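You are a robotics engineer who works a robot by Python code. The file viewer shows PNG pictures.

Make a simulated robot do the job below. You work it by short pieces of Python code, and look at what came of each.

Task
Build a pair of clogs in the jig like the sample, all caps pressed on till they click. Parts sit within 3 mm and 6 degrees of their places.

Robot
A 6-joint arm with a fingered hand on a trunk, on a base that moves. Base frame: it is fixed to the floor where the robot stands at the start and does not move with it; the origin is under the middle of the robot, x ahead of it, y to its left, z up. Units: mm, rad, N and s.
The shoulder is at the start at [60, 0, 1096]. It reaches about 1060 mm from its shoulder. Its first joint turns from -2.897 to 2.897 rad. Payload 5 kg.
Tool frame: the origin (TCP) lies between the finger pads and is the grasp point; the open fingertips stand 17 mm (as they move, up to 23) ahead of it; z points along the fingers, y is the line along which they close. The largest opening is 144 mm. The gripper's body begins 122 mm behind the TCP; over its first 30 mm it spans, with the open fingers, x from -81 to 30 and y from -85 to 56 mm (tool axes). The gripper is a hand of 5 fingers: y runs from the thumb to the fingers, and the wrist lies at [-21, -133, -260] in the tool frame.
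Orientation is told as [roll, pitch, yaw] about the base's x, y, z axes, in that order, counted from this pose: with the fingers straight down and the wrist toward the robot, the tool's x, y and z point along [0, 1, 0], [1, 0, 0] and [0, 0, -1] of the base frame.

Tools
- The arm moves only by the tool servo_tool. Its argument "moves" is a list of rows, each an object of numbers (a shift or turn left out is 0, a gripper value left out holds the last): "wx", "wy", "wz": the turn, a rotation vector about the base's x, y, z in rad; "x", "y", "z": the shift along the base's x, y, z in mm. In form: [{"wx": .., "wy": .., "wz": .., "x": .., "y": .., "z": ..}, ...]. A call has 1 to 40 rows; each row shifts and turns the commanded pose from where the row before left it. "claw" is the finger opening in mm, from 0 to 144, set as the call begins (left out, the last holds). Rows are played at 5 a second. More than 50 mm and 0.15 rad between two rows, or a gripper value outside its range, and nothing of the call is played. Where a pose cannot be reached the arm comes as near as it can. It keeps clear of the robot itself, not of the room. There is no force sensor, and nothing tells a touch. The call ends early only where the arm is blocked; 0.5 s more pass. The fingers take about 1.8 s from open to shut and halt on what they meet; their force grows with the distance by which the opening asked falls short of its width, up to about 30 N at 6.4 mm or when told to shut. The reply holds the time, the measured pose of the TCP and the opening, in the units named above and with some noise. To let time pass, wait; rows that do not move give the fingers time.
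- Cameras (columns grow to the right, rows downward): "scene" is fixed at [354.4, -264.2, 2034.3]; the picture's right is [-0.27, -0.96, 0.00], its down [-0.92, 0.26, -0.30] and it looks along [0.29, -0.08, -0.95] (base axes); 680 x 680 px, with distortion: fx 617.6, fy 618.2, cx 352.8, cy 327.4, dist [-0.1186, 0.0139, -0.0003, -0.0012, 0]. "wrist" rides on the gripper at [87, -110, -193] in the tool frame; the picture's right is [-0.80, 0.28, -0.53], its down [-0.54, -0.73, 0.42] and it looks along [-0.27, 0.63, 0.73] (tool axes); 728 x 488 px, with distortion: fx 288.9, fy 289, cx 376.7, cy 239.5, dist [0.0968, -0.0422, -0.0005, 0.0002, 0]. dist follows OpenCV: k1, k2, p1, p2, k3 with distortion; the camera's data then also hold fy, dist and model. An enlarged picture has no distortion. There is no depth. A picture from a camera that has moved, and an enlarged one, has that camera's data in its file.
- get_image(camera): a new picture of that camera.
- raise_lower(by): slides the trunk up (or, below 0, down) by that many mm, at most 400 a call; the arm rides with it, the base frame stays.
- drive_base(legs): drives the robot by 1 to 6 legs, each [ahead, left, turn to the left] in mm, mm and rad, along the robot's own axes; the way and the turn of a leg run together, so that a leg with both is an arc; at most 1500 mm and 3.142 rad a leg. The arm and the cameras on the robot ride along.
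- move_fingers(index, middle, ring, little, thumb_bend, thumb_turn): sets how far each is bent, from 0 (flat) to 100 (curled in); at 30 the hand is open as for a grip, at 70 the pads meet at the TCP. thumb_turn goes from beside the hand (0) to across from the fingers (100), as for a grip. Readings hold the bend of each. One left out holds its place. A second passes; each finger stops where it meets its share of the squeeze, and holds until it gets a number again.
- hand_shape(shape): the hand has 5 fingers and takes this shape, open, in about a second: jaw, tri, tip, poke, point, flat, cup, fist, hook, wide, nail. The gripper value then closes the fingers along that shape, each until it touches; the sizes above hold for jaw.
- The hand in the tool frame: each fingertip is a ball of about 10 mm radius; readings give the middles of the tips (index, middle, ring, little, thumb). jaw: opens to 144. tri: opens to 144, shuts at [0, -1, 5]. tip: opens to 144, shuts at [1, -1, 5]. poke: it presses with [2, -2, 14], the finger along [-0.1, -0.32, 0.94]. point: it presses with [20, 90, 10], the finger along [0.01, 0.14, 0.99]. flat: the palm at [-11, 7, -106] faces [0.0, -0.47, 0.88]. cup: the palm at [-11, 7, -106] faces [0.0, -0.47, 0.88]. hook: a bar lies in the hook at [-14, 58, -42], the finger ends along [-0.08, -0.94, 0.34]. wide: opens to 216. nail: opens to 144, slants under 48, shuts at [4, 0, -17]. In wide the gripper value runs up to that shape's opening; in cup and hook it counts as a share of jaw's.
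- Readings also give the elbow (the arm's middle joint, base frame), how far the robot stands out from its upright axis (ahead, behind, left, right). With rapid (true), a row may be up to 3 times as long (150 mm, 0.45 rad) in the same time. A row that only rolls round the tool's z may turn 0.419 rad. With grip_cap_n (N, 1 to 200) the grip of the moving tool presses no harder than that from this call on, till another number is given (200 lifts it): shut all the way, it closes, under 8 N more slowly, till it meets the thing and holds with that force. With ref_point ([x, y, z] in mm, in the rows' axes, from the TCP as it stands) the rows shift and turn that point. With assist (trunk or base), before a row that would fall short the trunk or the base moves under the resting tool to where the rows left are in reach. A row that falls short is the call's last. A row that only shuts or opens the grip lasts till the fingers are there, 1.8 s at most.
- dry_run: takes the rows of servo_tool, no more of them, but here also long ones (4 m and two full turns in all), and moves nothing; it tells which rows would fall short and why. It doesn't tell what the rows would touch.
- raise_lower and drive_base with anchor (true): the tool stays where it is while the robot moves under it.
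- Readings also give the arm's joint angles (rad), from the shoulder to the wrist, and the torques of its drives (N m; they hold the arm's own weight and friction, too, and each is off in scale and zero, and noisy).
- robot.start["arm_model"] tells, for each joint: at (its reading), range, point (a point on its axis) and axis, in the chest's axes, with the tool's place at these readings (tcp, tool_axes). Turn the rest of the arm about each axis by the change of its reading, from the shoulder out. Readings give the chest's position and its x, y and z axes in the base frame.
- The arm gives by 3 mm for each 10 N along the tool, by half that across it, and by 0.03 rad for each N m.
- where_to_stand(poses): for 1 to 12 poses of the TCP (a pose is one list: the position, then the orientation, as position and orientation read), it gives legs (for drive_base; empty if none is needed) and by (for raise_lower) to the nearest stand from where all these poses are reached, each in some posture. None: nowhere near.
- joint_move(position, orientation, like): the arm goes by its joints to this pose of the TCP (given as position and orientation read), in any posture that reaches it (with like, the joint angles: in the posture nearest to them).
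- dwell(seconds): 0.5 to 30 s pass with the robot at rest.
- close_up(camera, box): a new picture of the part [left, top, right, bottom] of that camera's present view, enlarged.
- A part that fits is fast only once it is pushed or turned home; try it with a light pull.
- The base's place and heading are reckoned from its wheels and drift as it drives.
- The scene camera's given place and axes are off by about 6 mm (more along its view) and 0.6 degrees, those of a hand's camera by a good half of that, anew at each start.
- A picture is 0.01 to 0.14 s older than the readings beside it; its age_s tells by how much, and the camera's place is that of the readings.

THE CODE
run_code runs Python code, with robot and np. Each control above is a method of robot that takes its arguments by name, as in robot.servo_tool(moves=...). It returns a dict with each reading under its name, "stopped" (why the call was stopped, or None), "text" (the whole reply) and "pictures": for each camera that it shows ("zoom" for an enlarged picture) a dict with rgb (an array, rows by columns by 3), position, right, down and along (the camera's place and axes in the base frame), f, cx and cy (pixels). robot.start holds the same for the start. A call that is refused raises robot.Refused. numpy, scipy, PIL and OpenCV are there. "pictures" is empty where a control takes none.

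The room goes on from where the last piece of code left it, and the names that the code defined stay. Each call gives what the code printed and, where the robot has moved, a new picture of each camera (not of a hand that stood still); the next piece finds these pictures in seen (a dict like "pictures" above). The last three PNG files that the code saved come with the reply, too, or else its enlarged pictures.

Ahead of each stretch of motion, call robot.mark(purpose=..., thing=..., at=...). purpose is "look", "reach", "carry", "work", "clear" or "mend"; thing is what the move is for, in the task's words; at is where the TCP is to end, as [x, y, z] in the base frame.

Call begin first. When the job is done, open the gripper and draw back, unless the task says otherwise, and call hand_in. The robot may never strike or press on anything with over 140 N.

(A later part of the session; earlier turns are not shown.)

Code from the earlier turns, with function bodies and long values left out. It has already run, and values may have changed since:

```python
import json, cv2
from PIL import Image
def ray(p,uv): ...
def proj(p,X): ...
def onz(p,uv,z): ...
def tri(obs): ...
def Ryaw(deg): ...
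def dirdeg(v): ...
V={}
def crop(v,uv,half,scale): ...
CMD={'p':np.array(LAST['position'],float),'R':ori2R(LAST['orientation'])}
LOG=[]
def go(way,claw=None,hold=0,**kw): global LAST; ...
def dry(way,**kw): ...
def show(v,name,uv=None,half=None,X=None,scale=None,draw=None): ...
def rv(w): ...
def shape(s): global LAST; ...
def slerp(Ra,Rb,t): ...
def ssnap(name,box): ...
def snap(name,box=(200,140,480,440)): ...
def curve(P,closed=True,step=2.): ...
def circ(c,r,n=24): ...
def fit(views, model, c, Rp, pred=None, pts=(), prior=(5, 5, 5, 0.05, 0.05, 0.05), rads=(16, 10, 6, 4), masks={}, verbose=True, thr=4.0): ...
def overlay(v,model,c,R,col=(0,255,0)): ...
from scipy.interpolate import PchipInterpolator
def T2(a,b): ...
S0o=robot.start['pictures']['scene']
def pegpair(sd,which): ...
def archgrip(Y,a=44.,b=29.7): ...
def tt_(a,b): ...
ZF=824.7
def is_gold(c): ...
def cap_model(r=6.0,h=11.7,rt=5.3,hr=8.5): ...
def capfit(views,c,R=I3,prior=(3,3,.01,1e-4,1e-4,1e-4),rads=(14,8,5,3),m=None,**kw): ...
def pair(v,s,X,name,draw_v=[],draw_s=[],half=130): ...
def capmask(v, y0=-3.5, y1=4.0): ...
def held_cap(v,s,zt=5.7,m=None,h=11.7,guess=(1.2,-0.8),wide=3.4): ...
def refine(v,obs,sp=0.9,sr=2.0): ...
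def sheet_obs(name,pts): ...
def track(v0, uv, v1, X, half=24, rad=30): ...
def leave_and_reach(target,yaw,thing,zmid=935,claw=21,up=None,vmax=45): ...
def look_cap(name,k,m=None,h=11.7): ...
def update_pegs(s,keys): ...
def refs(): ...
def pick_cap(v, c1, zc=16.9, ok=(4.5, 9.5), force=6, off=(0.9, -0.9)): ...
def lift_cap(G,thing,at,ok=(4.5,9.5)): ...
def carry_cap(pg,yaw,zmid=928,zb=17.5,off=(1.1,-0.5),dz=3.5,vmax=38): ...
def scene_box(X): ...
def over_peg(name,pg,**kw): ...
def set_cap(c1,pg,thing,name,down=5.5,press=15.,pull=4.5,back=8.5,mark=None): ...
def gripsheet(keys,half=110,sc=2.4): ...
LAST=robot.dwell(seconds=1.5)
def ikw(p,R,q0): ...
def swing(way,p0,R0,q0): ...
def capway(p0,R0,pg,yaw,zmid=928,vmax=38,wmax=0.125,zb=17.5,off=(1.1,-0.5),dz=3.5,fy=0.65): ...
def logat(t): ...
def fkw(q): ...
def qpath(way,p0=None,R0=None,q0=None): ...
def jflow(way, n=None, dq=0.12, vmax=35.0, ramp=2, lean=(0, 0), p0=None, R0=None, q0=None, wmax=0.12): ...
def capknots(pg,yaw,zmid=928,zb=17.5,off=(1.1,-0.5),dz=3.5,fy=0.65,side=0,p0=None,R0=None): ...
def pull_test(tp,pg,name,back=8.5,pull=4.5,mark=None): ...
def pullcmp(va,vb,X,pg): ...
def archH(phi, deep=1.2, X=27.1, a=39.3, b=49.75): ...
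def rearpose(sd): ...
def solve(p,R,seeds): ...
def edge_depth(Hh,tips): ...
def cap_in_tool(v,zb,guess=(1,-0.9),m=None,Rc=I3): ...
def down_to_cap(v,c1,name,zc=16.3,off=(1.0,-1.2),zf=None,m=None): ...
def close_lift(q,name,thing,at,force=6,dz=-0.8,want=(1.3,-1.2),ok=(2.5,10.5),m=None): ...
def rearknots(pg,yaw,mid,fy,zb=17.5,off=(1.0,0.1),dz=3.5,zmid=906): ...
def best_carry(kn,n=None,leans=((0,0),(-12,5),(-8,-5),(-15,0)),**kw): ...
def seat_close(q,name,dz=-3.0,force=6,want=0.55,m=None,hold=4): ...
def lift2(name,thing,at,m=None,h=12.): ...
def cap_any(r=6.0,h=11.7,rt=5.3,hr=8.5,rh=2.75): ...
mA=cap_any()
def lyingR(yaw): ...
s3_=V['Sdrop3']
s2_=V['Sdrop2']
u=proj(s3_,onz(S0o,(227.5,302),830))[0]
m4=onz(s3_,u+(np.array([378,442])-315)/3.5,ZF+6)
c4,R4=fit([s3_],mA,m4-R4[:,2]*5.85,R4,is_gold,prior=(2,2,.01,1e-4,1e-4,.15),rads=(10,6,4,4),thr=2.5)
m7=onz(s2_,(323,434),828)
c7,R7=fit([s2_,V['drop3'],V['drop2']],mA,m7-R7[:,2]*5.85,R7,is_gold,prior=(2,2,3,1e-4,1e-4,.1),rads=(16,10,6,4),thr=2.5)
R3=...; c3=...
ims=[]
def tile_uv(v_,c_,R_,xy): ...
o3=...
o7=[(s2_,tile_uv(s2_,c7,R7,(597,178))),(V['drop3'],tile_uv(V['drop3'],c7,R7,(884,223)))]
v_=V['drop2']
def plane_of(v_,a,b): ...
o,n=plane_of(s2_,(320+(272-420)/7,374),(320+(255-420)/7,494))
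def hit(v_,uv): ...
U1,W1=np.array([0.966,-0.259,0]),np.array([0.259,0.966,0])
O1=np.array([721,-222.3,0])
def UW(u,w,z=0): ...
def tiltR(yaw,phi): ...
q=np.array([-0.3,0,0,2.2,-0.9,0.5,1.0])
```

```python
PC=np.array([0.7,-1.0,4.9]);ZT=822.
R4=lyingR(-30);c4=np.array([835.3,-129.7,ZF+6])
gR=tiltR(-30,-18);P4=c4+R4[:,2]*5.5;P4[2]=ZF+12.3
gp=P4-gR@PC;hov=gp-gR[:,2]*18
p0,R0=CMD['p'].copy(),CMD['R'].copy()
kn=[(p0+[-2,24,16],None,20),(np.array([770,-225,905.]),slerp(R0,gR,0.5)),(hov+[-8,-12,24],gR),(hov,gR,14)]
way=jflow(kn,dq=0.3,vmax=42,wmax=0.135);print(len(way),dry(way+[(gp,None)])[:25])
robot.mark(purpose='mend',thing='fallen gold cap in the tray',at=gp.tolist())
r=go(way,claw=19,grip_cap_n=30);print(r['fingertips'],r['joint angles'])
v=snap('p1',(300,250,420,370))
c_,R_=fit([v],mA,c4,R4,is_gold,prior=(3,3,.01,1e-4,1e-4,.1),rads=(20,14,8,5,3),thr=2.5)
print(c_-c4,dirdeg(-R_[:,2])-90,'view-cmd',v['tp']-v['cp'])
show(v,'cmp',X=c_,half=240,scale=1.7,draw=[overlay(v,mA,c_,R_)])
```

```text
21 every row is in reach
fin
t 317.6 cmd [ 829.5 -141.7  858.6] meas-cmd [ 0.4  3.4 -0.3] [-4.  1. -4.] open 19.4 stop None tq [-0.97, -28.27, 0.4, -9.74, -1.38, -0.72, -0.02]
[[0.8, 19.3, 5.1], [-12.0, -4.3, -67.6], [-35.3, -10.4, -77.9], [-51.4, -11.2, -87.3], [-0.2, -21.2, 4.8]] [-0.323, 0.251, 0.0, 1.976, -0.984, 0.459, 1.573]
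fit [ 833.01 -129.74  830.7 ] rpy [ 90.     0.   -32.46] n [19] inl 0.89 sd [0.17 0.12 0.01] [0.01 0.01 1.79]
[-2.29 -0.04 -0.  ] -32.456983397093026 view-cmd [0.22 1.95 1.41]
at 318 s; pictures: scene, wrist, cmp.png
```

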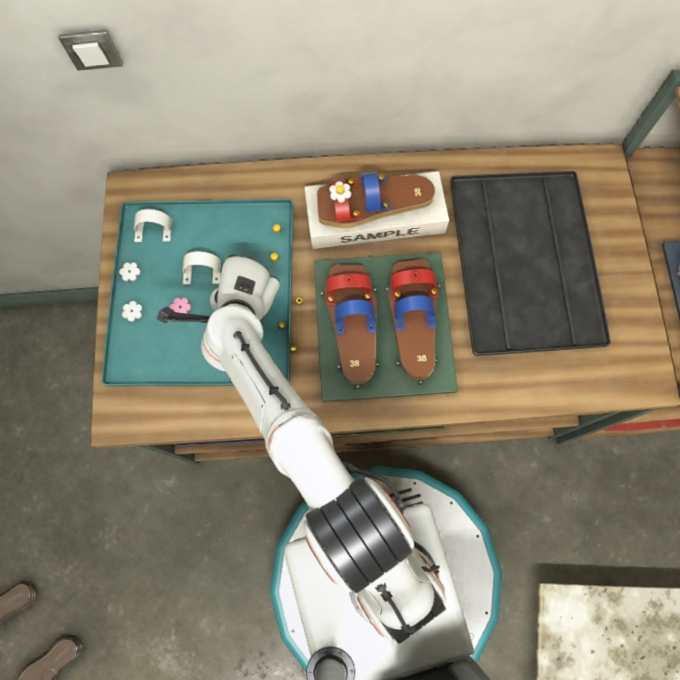

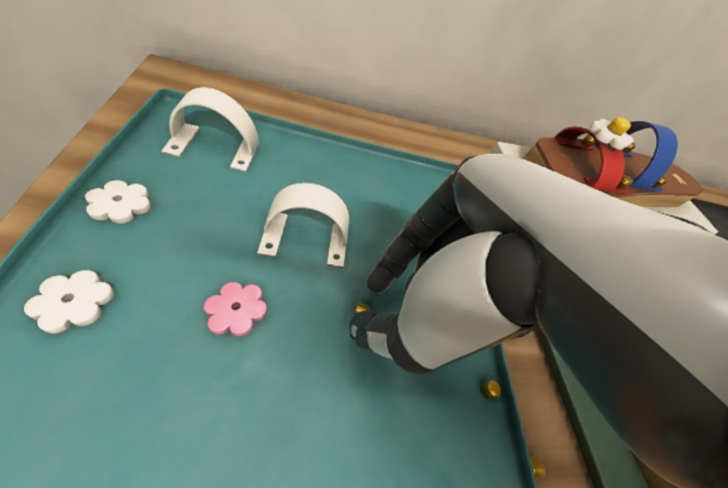

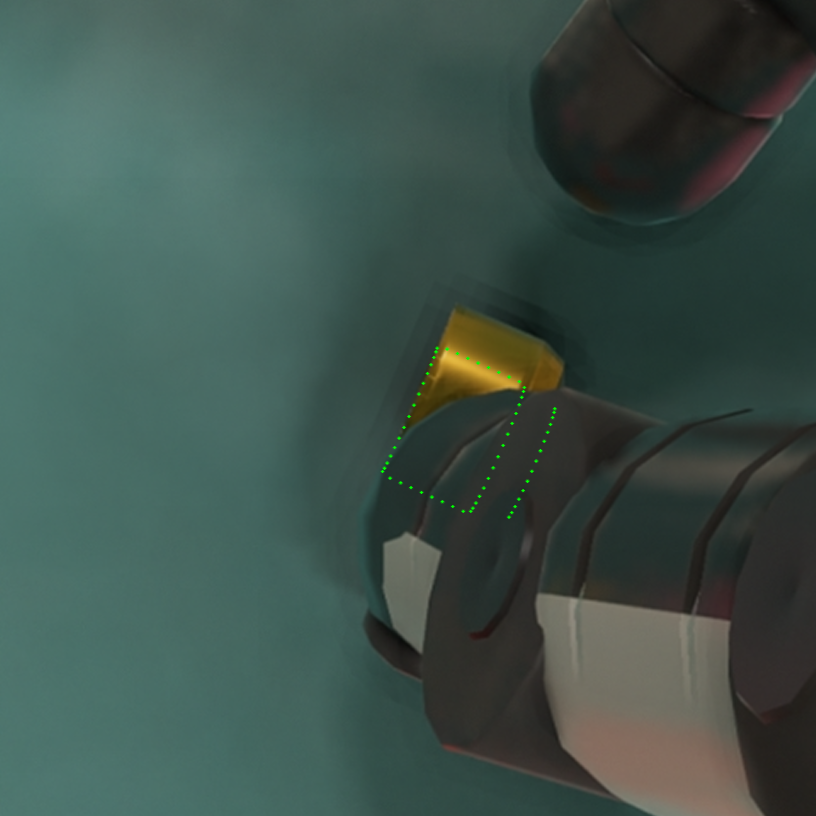

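```python
ty=gR[:,1]
c_,R_=fit([v],mA,c_+4.0*ty,R_,is_gold,prior=(1,1,.01,1e-4,1e-4,.06),rads=(6,4,3),thr=2.5)
print(c_-c4,dirdeg(-R_[:,2])-90)
P4=c_+R_[:,2]*5.3;P4[2]=ZF+12.6
G=P4-gR@PC-(v['tp']-v['cp'])*[1,1,0]
r=go([(G-gR[:,2]*7,None,6),(G,None,2.5)])
va=snap('p2',(310,260,430,340))
c2,R2=fit([va],mA,c_,R_,is_gold,prior=(1,1,.01,1e-4,1e-4,.06),rads=(8,5,3),thr=2.5)
print('pinch in cap frame',R2.T@(va['tp']+va['tR']@PC-c2),va['tp']-va['cp'])
show(va,'cmp',X=c2+R2[:,2]*5,half=200,scale=2,draw=[overlay(va,mA,c2,R2)])
```

```text
fit [ 836.69 -132.08  830.7 ] rpy [ 90.    -0.   -31.27] n [27] inl 0.96 sd [0.14 0.12 0.01] [0.01 0.01 1.22]
[ 1.39 -2.38  0.  ] -31.27268982285031
t 318.9 cmd [ 833.5 -141.   841.7] meas-cmd [-0.3  2.1  1.4] [-2.  0. -4.] open 19.5 stop None tq [-0.92, -26.27, 0.06, -8.4, -1.2, -0.6, -0.08]
fit [ 835.99 -131.93  830.7 ] rpy [ 90.     0.   -31.71] n [32] inl 0.91 sd [0.12 0.11 0.01] [0.01 0.01 1.13]
pinch in cap frame [-0.09  8.35  6.17] [-1.05  1.45  1.76]
at 319 s; pictures: scene, wrist, cmp.png
```

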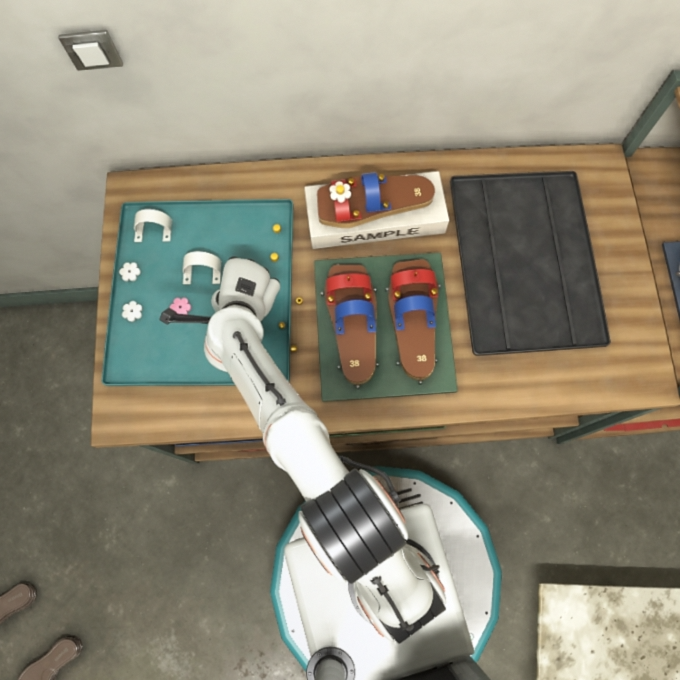

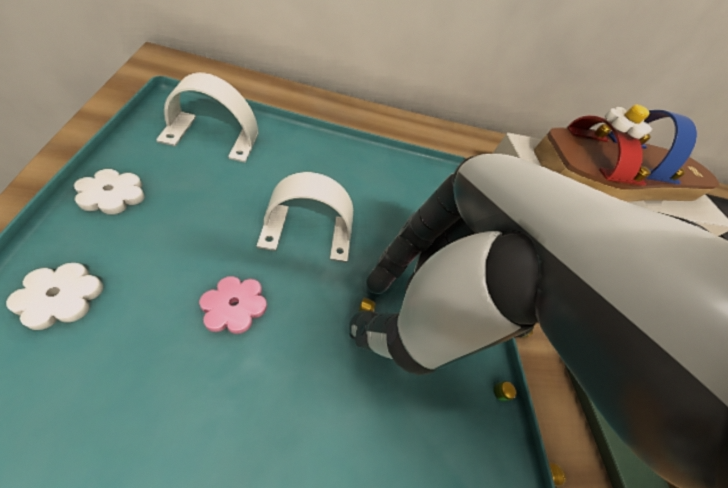

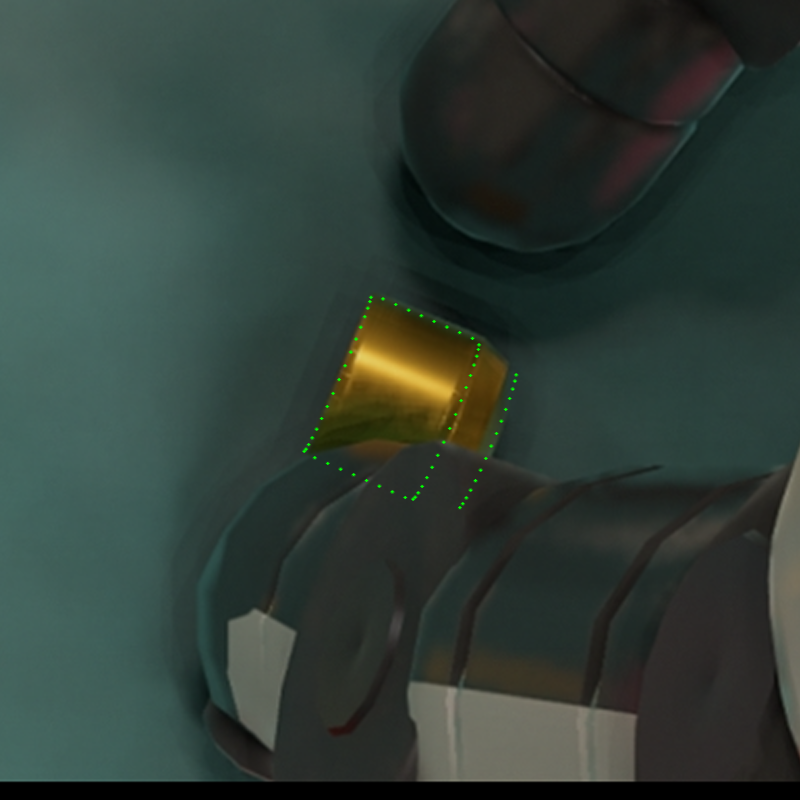

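```python
G=CMD['p']-R2[:,2]*1.2
r=go([(G,None),(G+[0,0,-1.6],None,1.0)])
r=go([],claw=3.8,grip_cap_n=5,hold=4);print(r['fingertips'],r['bend'])
vb=snap('p3',(310,260,430,340))
r=go([(CMD['p']+[0,0,6],None,1.5)]);print(r['fingertips'],r['bend'])
vc=snap('p4',(310,260,430,340))
gripsheet(['p3','p4'],half=90,sc=3.0)
```

```text
t 319.8 cmd [ 834.1 -139.9  840.1] meas-cmd [-0.1  1.4  2.2] [-3.  3. -4.] open 19.6 stop None tq [-2.16, -24.26, 0.61, -8.9, -0.99, -0.5, -0.12]
t 321.4 cmd [ 834.1 -139.9  840.1] meas-cmd [-0.2  0.9  1.7] [-2.  0. -4.] open 10.8 stop None tq [-0.74, -26.2, -0.73, -8.24, -1.19, -0.53, -0.15]
[[1.9, 12.5, 5.3], [-11.8, -4.4, -79.7], [-35.7, -9.0, -89.9], [-51.1, -8.8, -96.7], [1.1, -14.4, 3.9]] [69.0, 99.0, 100.0, 100.0, 68.0, 100.0]
t 322.7 cmd [ 834.1 -139.9  846.1] meas-cmd [ 0.6  1.1 -0.3] [-4.  1. -4.] open 8.4 stop None tq [-0.81, -26.92, 0.35, -8.92, -1.09, -0.61, 0.1]
[[2.1, 11.9, 5.3], [-12.1, -4.2, -75.9], [-34.6, -9.3, -86.2], [-51.2, -9.6, -94.9], [0.7, -11.9, 4.4]] [70.0, 97.0, 99.0, 100.0, 68.0, 100.0]
at 323 s; pictures: scene, wrist, cmp.png
```

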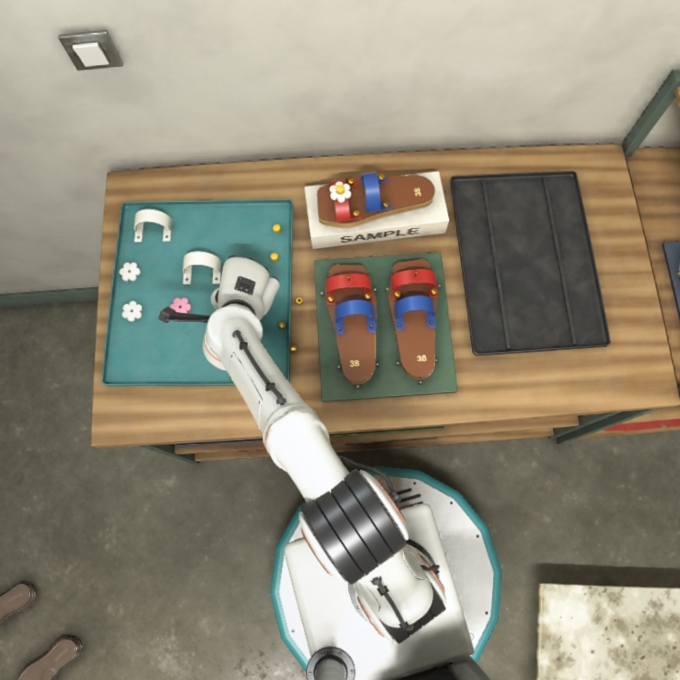

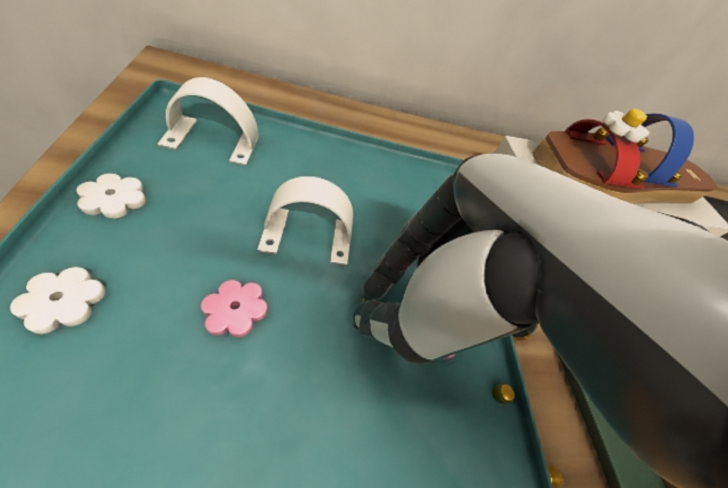

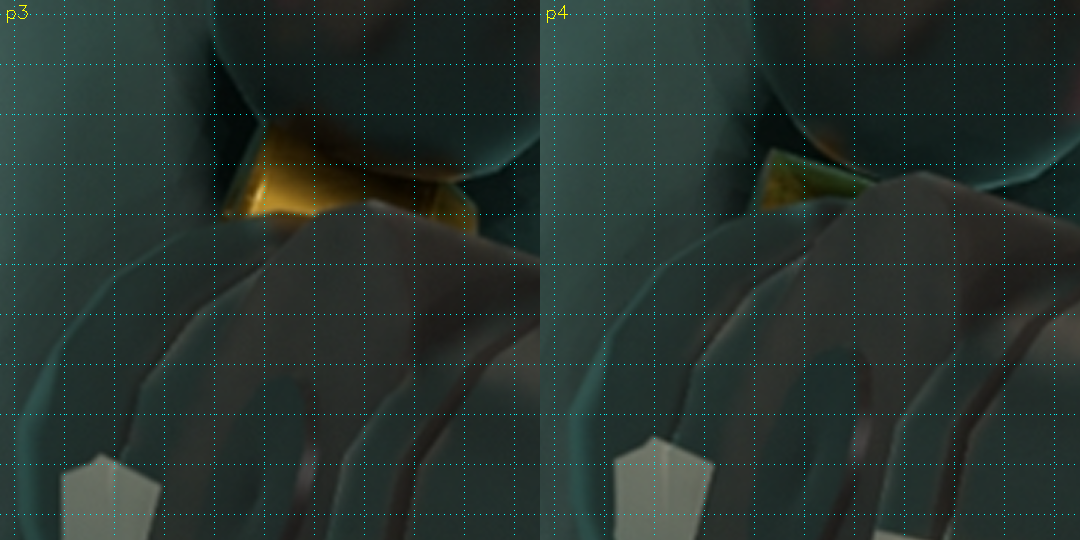

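```python
PN=np.array([3.7,-0.4,-16.3])
Pm=c2+R2[:,2]*5.2;gR=Ryaw(-31)
hov=np.r_[(Pm-gR@PN)[:2],ZF+13]-[0,1.5,0]
up=CMD['p']+[0,3,38]
robot.mark(purpose='mend',thing='fallen gold cap in the tray',at=(hov-[0,0,18]).tolist())
go([(CMD['p']+[0,0,12],None,8),(up,slerp(CMD['R'],gR,0.7),10)],claw=22,grip_cap_n=30)
shape('nail')
r=go([(hov+[0,0,30],gR,4),(hov,None,6)],claw=22,hold=1);print(r['fingertips'],r['bend'])
v=snap('p5',(290,230,430,370))
c3_,R3_=fit([v],mA,c2,R2,is_gold,prior=(1.5,1.5,.01,1e-4,1e-4,.08),rads=(10,6,4,3),thr=2.5)
print('pinch in cap frame',R3_.T@(v['tp']+v['tR']@PN-c3_),v['tp']-v['cp'])
show(v,'cmp',X=c3_+R3_[:,2]*5,half=300,scale=1.4,draw=[overlay(v,mA,c3_,R3_)])
```

```text
t 325.2 cmd [ 834.1 -136.9  884.1] meas-cmd [-0.4  1.7 -0.4] [ 4. -1. -1.] open 21.6 stop None tq [-1.49, -30.19, 0.76, -9.98, -1.9, -0.74, 0.04]
t 326.1 cmd [ 834.1 -136.9  884.1] meas-cmd [-0.6  1.8 -0.5] [ 4. -1. -1.] open 132.5 stop None tq [-0.77, -28.82, 0.27, -9.92, -1.96, -0.69, 0.07]
[[0.0, 79.5, 3.7], [-11.7, -4.8, -66.7], [-34.8, -10.0, -78.9], [-50.9, -10.4, -88.6], [-0.2, -82.6, 2.7]] [31.0, 93.0, 95.0, 96.0, 32.0, 98.0]
t 328.8 cmd [ 831.7 -141.2  837.7] meas-cmd [-2.   1.3  0. ] [-1. -0. -6.] open 22.8 stop None tq [-1.63, -31.04, 0.45, -8.95, -2.2, -0.33, 0.05]
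[[3.9, 21.5, -16.7], [-11.7, -4.8, -66.7], [-34.8, -10.0, -78.9], [-50.9, -10.4, -88.6], [2.9, -22.7, -18.4]] [72.0, 93.0, 95.0, 96.0, 48.0, 100.0]
fit [ 836.58 -132.07  830.7 ] rpy [ 90.     0.   -35.05] n [32] inl 0.81 sd [0.16 0.14 0.01] [0.01 0.01 1.23]
pinch in cap frame [-1.21 23.69  5.35] [-0.72  2.09  0.39]
at 329 s; pictures: scene, wrist, cmp.png
```

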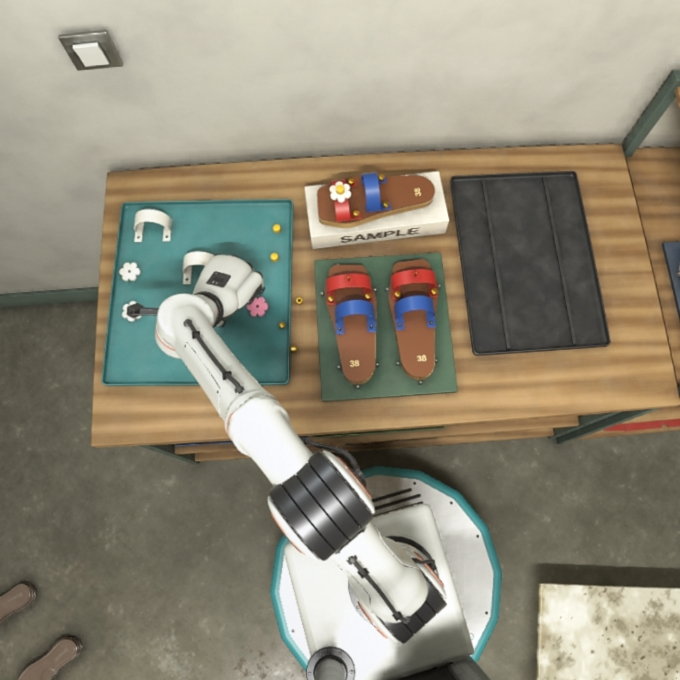

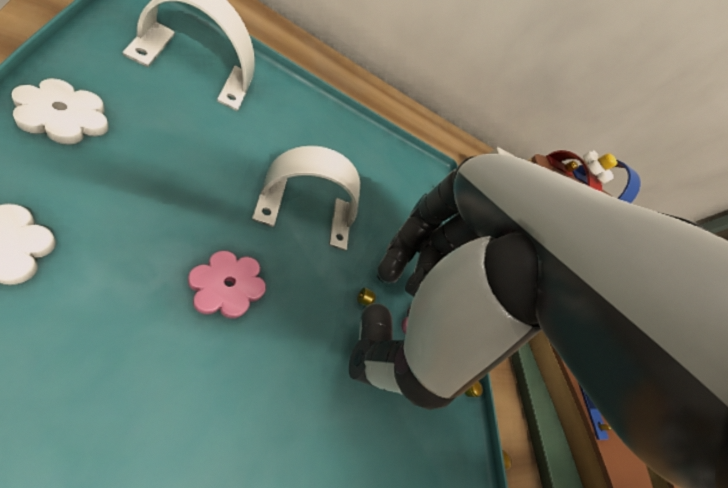

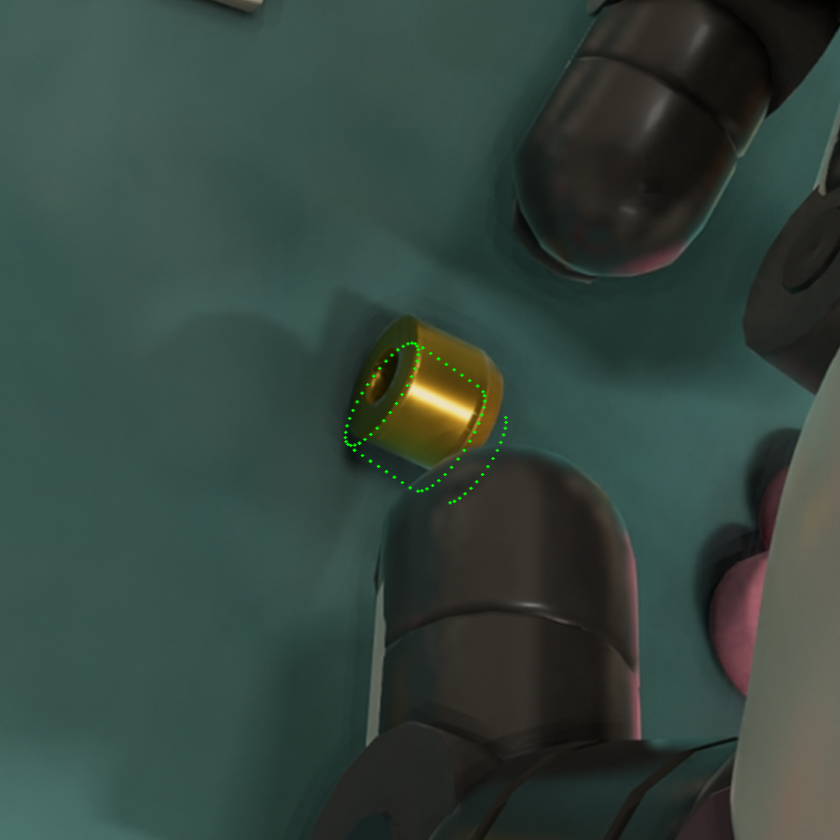

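```python
mA=cap_any(h=11.0,hr=8.3,rt=5.2)
c3_,R3_=fit([v],mA,c3_+3.0*gR[:,1]+0.6*gR[:,0],lyingR(-32),is_gold,prior=(1,1,.01,1e-4,1e-4,.05),rads=(6,4,3),thr=2.5)
e=v['tR'].T@(c3_+R3_[:,2]*5.0-v['tp']);print('cap in tool',e)
G=CMD['p']+gR@[e[0]-PN[0],e[1]-PN[1],0];G[2]=ZF-3.0
r=go([(G+[0,0,9],None,5),(G,None,2.3)]);print(r['fingertips'])
va=snap('p6',(310,250,440,350))
c2,R2=fit([va],mA,c3_,R3_,is_gold,prior=(1,1,.01,1e-4,1e-4,.05),rads=(8,5,3),thr=2.5)
print('cap in tool',va['tR'].T@(c2+R2[:,2]*5.0-va['tp']))
show(va,'cmp',X=c2+R2[:,2]*5,half=220,scale=1.9,draw=[overlay(va,mA,c2,R2)])
```

```text
fit [ 838.91 -132.84  830.7 ] rpy [ 90.    -0.   -27.32] n [81] inl 0.62 sd [0.11 0.08 0.01] [0.01 0.01 1.24]
cap in tool [4.51 3.84 7.41]
t 330.4 cmd [ 835.7 -142.7  821.7] meas-cmd [ 0.2  0.6 -0.5] [-1. -0. -6.] open 22.9 stop None tq [-1.55, -31.43, 0.2, -8.71, -2.04, -0.33, 0.23]
[[4.1, 22.1, -15.9], [-11.7, -4.8, -66.7], [-34.8, -10.0, -78.9], [-50.9, -10.4, -88.6], [2.9, -22.7, -18.4]]
fit [ 839.11 -133.26  830.7 ] rpy [ 90.    -0.   -23.68] n [88] inl 0.66 sd [0.08 0.07 0.01] [0.01 0.01 0.84]
cap in tool [ 4.22 -1.24 -9.47]
at 330 s; pictures: scene, wrist, cmp.png
```

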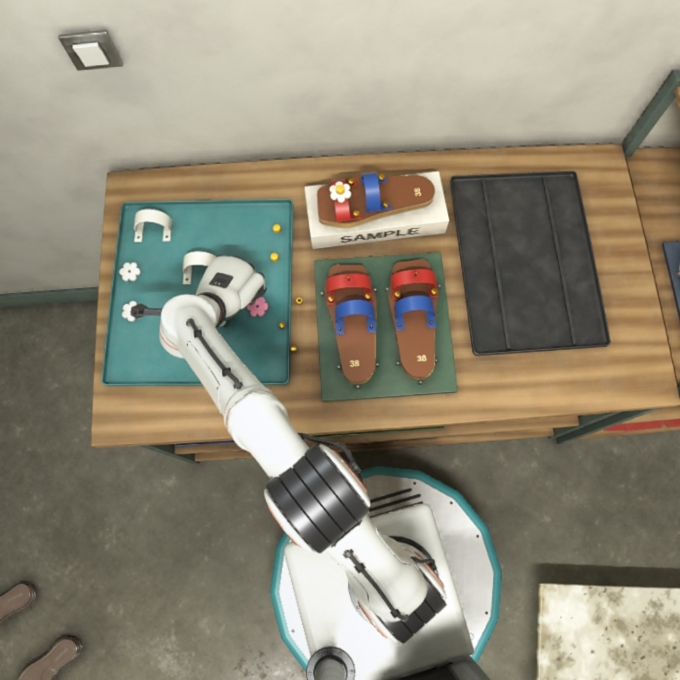

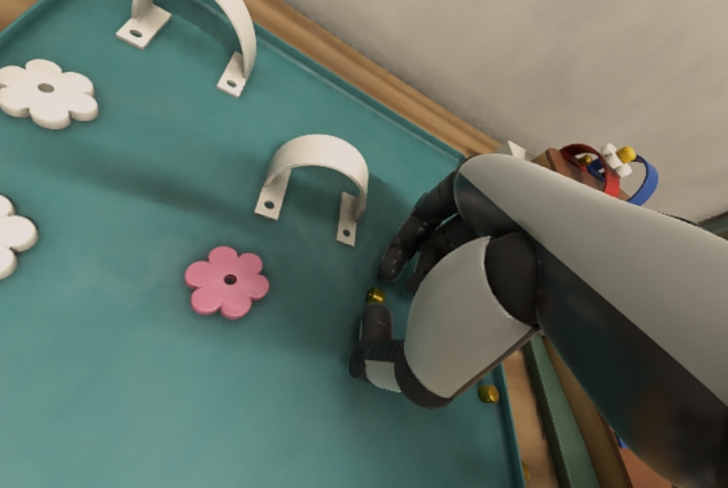

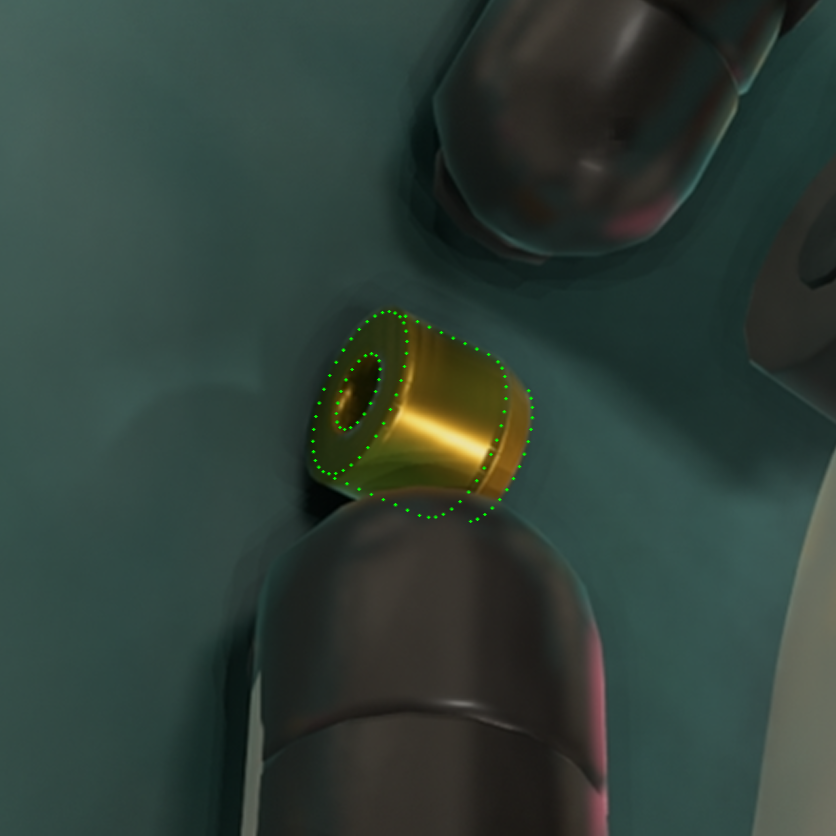

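```python
r=go([(CMD['p']+[0,0,-4.0],None,1.4)]);print(r['fingertips'])
if LOG[-1][3][2]<0.6: r=go([(CMD['p']+[0,0,-1.5],None,1.5)]);print(r['fingertips'])
r=go([],claw=0,grip_cap_n=5,hold=4);print(r['fingertips'],r['bend'])
vb=snap('p7',(310,250,440,350))
r=go([(CMD['p']+[0,0,8],None,4)]);print(r['fingertips'],r['bend'])
vc=snap('p8',(310,250,440,350))
def nailsheet(keys,half=150,sc=1.8):
    ims=[]
    for k in keys:
        v_=V[k];u=proj(v_,v_['tp']+v_['tR']@[3.7,-0.4,-13])[0];im=crop(v_,u,half,sc)
        for x in range(20,im.shape[1],50): im[::6,x]=(0,255,255);im[x,::6]=(0,255,255)
        cv2.putText(im,k,(5,18),0,0.6,(255,255,0),1);ims.append(im)
    while len(ims)%2: ims.append(ims[0]*0)
    Image.fromarray(np.vstack([np.hstack(ims[i:i+2]) for i in range(0,len(ims),2)])).save('cmp.png')
nailsheet(['p7','p8'])
```

```text
t 331.3 cmd [ 835.7 -142.7  817.7] meas-cmd [0.3 1.5 1.5] [-2. -1. -6.] open 23.3 stop None tq [-0.89, -30.44, 0.89, -9.39, -1.87, -0.28, 0.0]
[[4.1, 22.1, -15.9], [-11.7, -4.8, -66.7], [-34.8, -10.0, -78.9], [-50.9, -10.4, -88.6], [2.9, -22.7, -18.4]]
t 333.1 cmd [ 835.7 -142.7  817.7] meas-cmd [0.2 1.6 1.4] [-1. -0. -6.] open 7.4 stop None tq [-0.91, -30.52, 0.61, -8.76, -1.9, -0.34, 0.01]
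[[4.7, 12.9, -15.7], [-12.4, -4.5, -75.8], [-34.9, -9.8, -85.9], [-51.9, -9.9, -94.0], [2.4, -15.8, -18.0]] [74.0, 97.0, 99.0, 100.0, 53.0, 100.0]
t 333.8 cmd [ 835.7 -142.7  825.7] meas-cmd [0.4 0.3 0.9] [-2. -1. -6.] open 6.9 stop None tq [-1.21, -30.39, 0.61, -8.79, -1.9, -0.39, 0.1]
[[4.7, 12.9, -15.7], [-12.4, -4.5, -75.8], [-34.9, -9.8, -85.9], [-51.9, -9.9, -94.0], [2.4, -15.8, -18.0]] [74.0, 97.0, 99.0, 100.0, 53.0, 100.0]
at 334 s; pictures: scene, wrist, cmp.png
```

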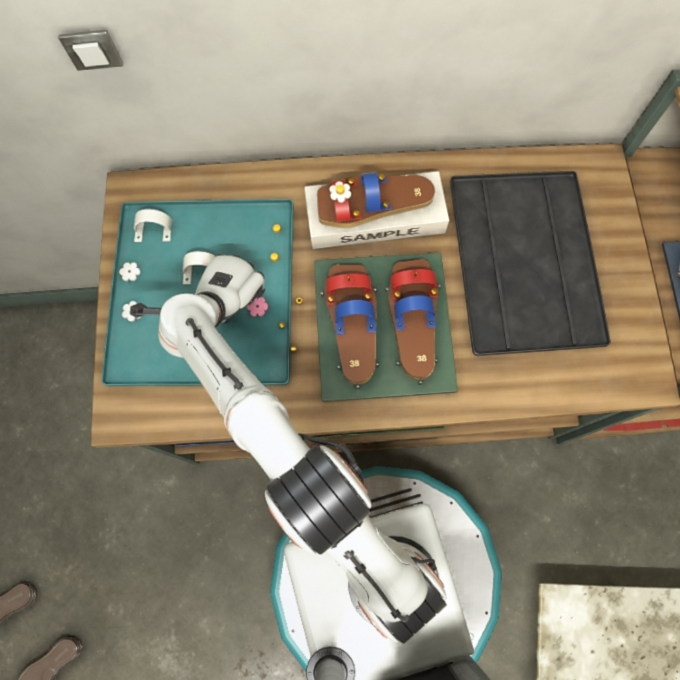

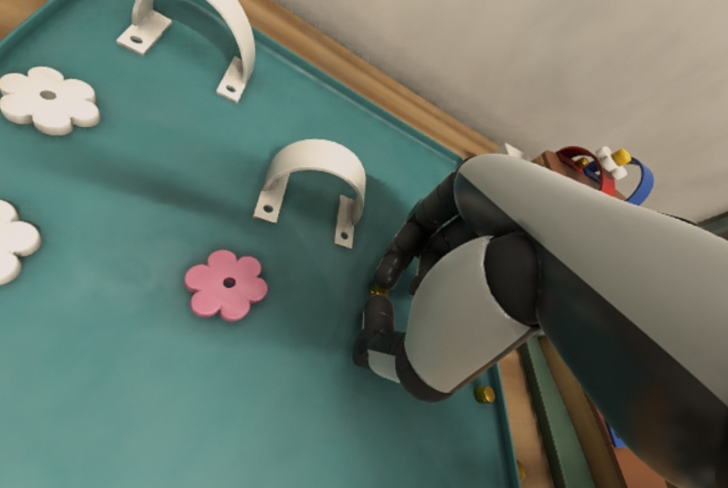

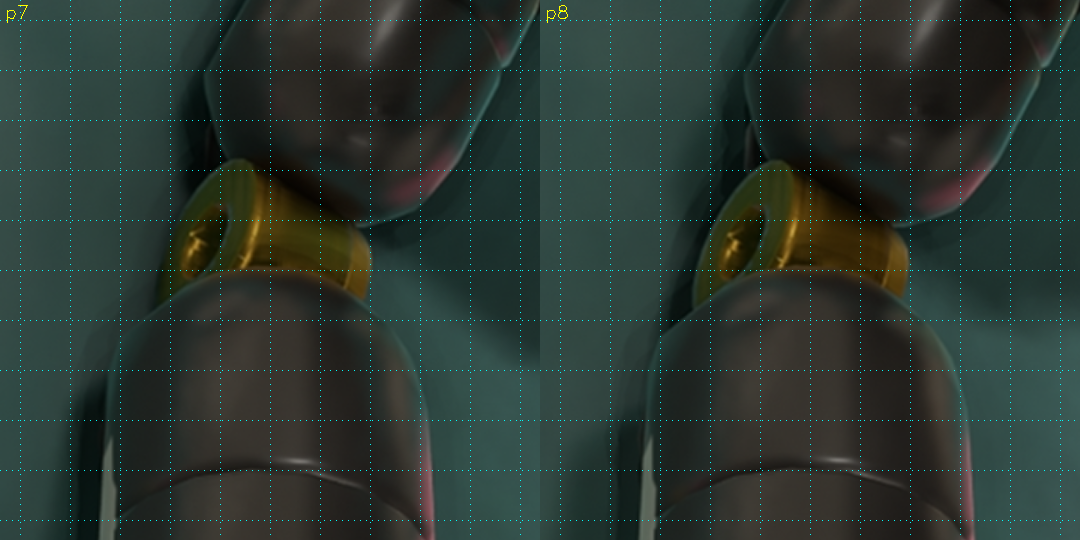

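```python
def uw(X): d=np.array(X)-O1;return np.array([d@U1,d@W1,X[2]]).round(1)
sf=ssnap('Sfull',(85,290,300,455))
Image.fromarray(sf['rgb']).save('cmp2.png');print(sf['rgb'].shape)
for nm,pxy,z in [('near wall',(150,383),833.5),('near wall',(250,382),833.5),('left wall',(104,340),833.5),('left edge',(96,380),822),('front edge',(150,443),822),('front edge',(330,432),822)]:
    print(nm,uw(onz(S0o,pxy,z)))
v=V['p8'];cam=v['position'];print('camera',cam,v['tR'].T@(cam-v['tp']))
ring=np.array([cam+18*np.array([np.cos(t),np.sin(t),0]) for t in np.linspace(0,6.28,24)])
show(sf,'cmp',X=cam,half=150,scale=2.6,draw=[(cam[None],(255,0,255)),(ring,(0,255,0))])
```

```text
(1017, 1313, 3)
near wall [-73.5 269.  833.5]
near wall [-72.7  66.4 833.5]
left wall [ 17.5 374.3 833.5]
left edge [-64.3 387.  822. ]
front edge [-192.2  263.3  822. ]
front edge [-171.8  -92.6  822. ]
camera [ 787.53  -11.41 1018.17] [  86.66 -109.88 -192.37]
at 334 s; pictures: cmp2.png, cmp.png
```

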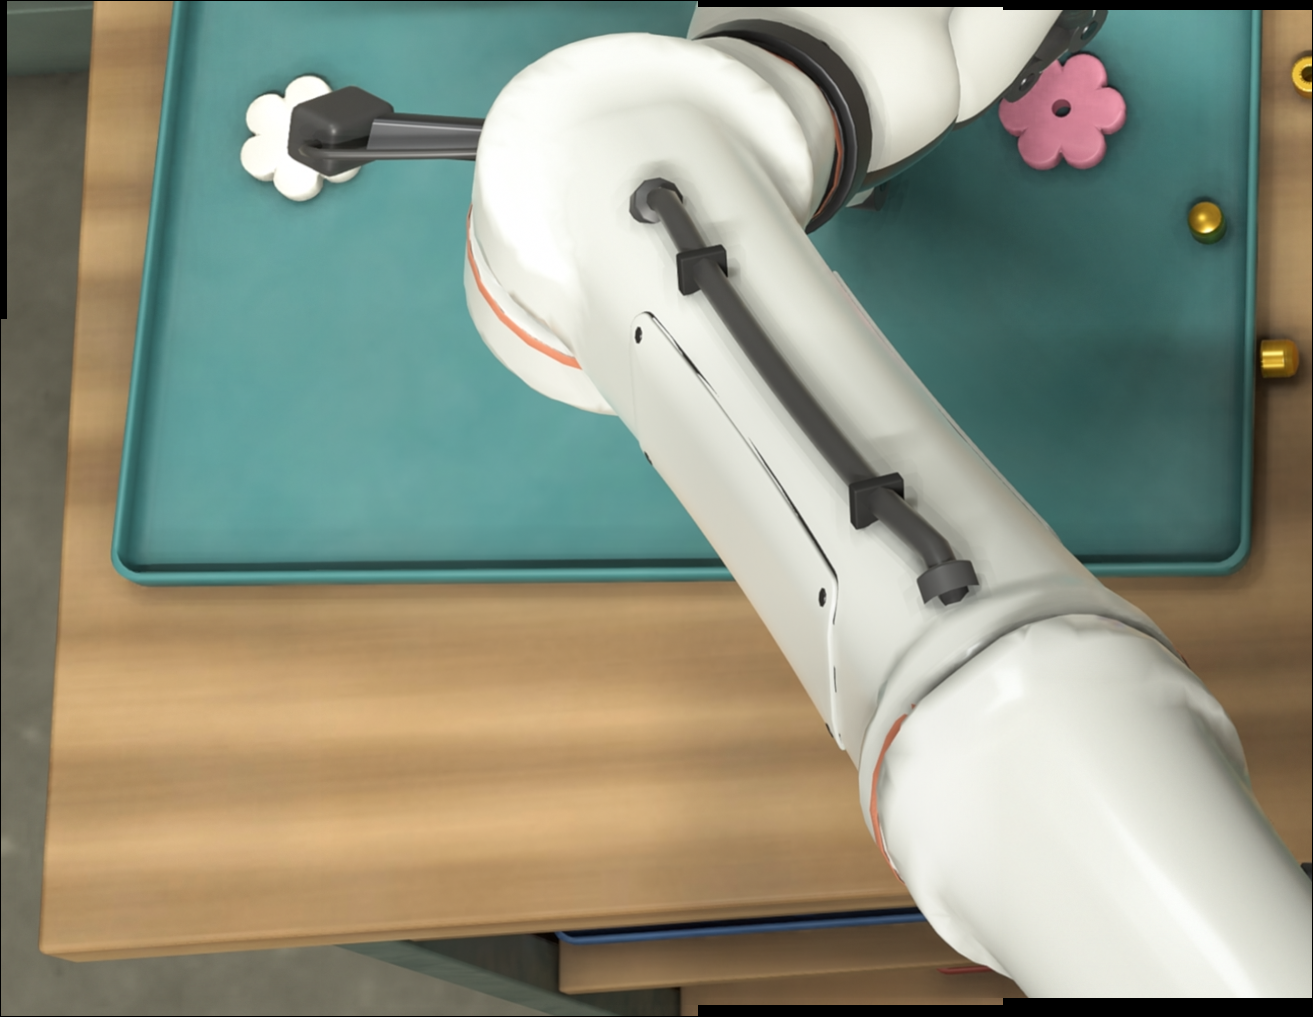

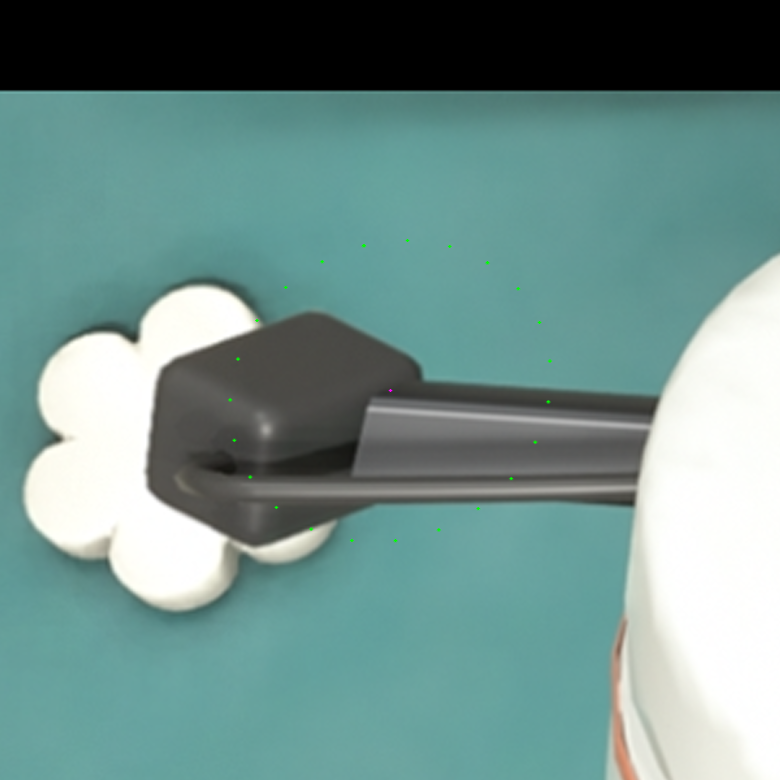

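```python
def refpath(knots,ref,n,ramp=2):
    # knots: (point of ref, yaw, lean, weight); smooth in all five
    K=np.array([np.r_[k[0],k[1],k[2]] for k in knots]);s=np.cumsum([k[3] for k in knots]);f=PchipInterpolator(s,K)
    w=np.minimum(1,np.minimum(np.arange(1,n+1),np.arange(n,0,-1))/(ramp+0.0));t=s[0]+np.cumsum(w)/w.sum()*(s[-1]-s[0])
    out=[]
    for x in f(t): R=tiltR(x[3],x[4]);out.append((x[:3]-R@ref,R,1e3))
    return out
P0=CMD['p']+CMD['R']@PN;print(uw(P0))
PA=UW(10,140,ZF+14.0)
kn=[(P0,-31,0,0),(P0*0.45+PA*0.55+[0,0,4],-22,18,5),(PA+[0,0,3.5],-15,50,6),(PA,-15,61,3)]
way=refpath(kn,PN,16)
print(swing(way,CMD['p'],CMD['R'],LAST['joint angles']),dry(way)[:25])
print('camera',uw(way[-1][0]+way[-1][1]@[87,-110,-193]))
robot.mark(purpose='mend',thing='fallen gold cap in the tray',at=way[-1][0].tolist())
r=go(way);print(r['fingertips'],r['joint angles'])
vb=snap('p9',(310,250,440,350));nailsheet(['p8','p9'])
s=ssnap('Sp9',scene_box(PA));show(s,'cmp2',X=PA,half=150,scale=2.6,draw=[(PA[None],(255,0,255))])
```

```text
[ 90.9 110.3 842. ]
(16, array([ 16., -43., -57.]), np.float64(0.09)) every row is in reach
fin
camera [-99.6 335.  851.5]
t 337.4 cmd [ 763.2 -105.3  834. ] meas-cmd [-0.3  0.3 -0.3] [ 0.  2. -0.] open 5.8 stop None tq [-1.18, -38.38, 0.29, -7.72, -3.63, 0.14, 0.29]
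[[5.1, 13.4, -14.9], [-12.4, -4.9, -77.0], [-34.7, -7.8, -87.2], [-52.2, -9.8, -94.9], [4.4, -14.8, -17.3]] [-0.752, 0.878, 0.0, 1.302, -1.695, 1.925, 0.375]
at 337 s; pictures: scene, wrist, cmp.png, cmp2.png
```

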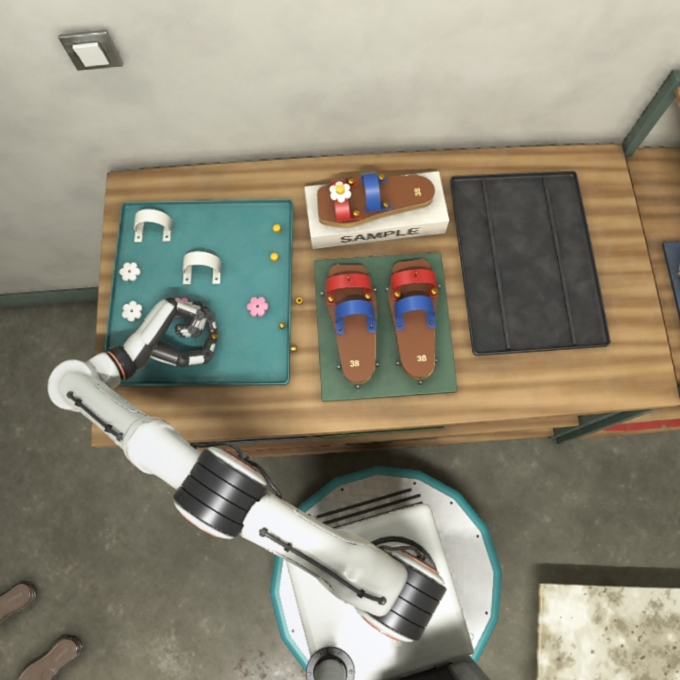

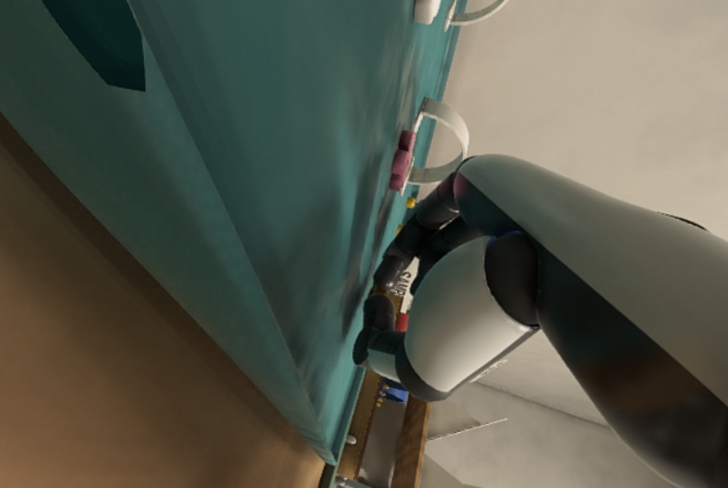

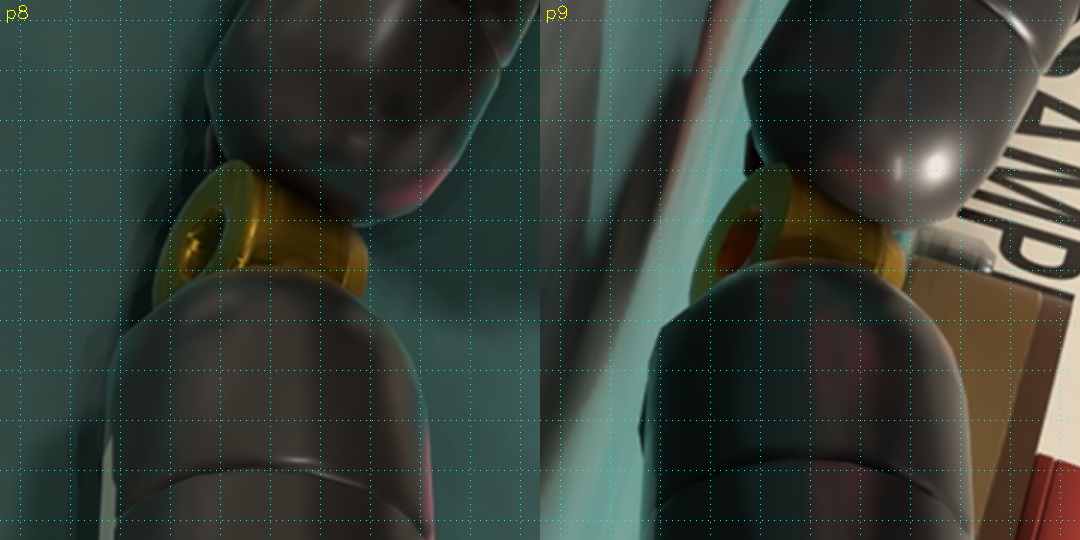

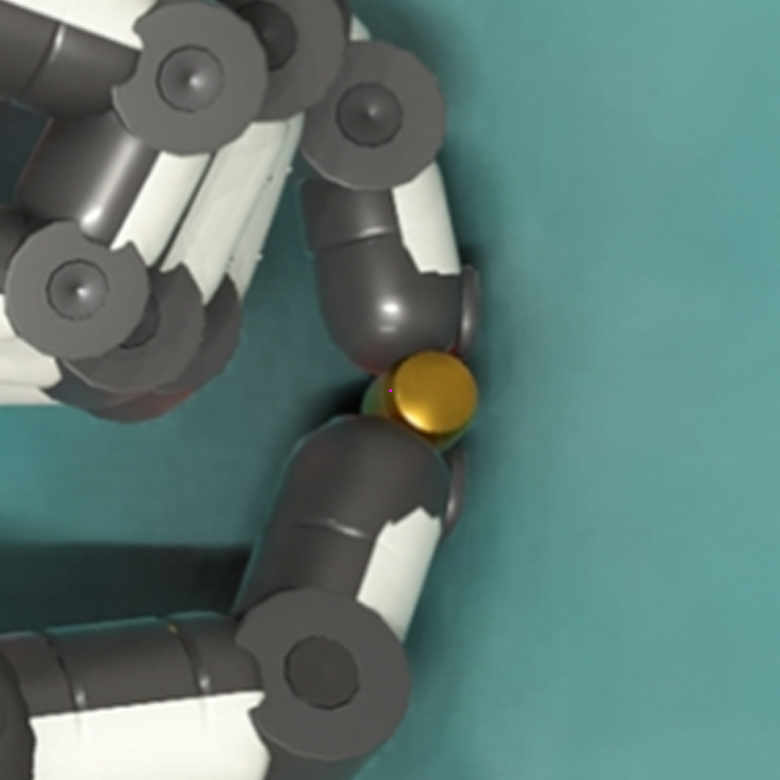

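```python
r=go([(CMD['p']+[0,0,-1.5],None,1.5)])
r=go([],claw=23,hold=2);print(r['fingertips'])
vb=snap('p10',(310,250,440,350))
s=ssnap('Sp10',scene_box(PA));a=show(s,None,X=PA,half=100,scale=2.7,draw=[(PA[None],(255,0,255))])
b=show(vb,None,X=vb['tp']+vb['tR']@[3.7,-0.4,-13],half=150,scale=1.8)
Image.fromarray(np.hstack([a[:540],b[:540]])).save('cmp.png')
```

```text
t 337.8 cmd [ 763.2 -105.3  832.5] meas-cmd [-0.8  0.4 -0.1] [ 0.  2. -0.] open 5.9 stop None tq [-0.85, -37.64, 0.05, -7.72, -3.52, 0.16, 0.27]
t 339.6 cmd [ 763.2 -105.3  832.5] meas-cmd [-0.8  0.3  0.1] [ 0.  2. -0.] open 23.2 stop None tq [-2.11, -37.59, 0.5, -7.72, -3.52, 0.13, 0.36]
[[3.6, 21.7, -16.5], [-11.8, -4.6, -66.5], [-34.8, -10.6, -78.1], [-52.3, -11.5, -87.3], [3.4, -23.2, -18.0]]
at 340 s; pictures: scene, wrist, cmp.png
```

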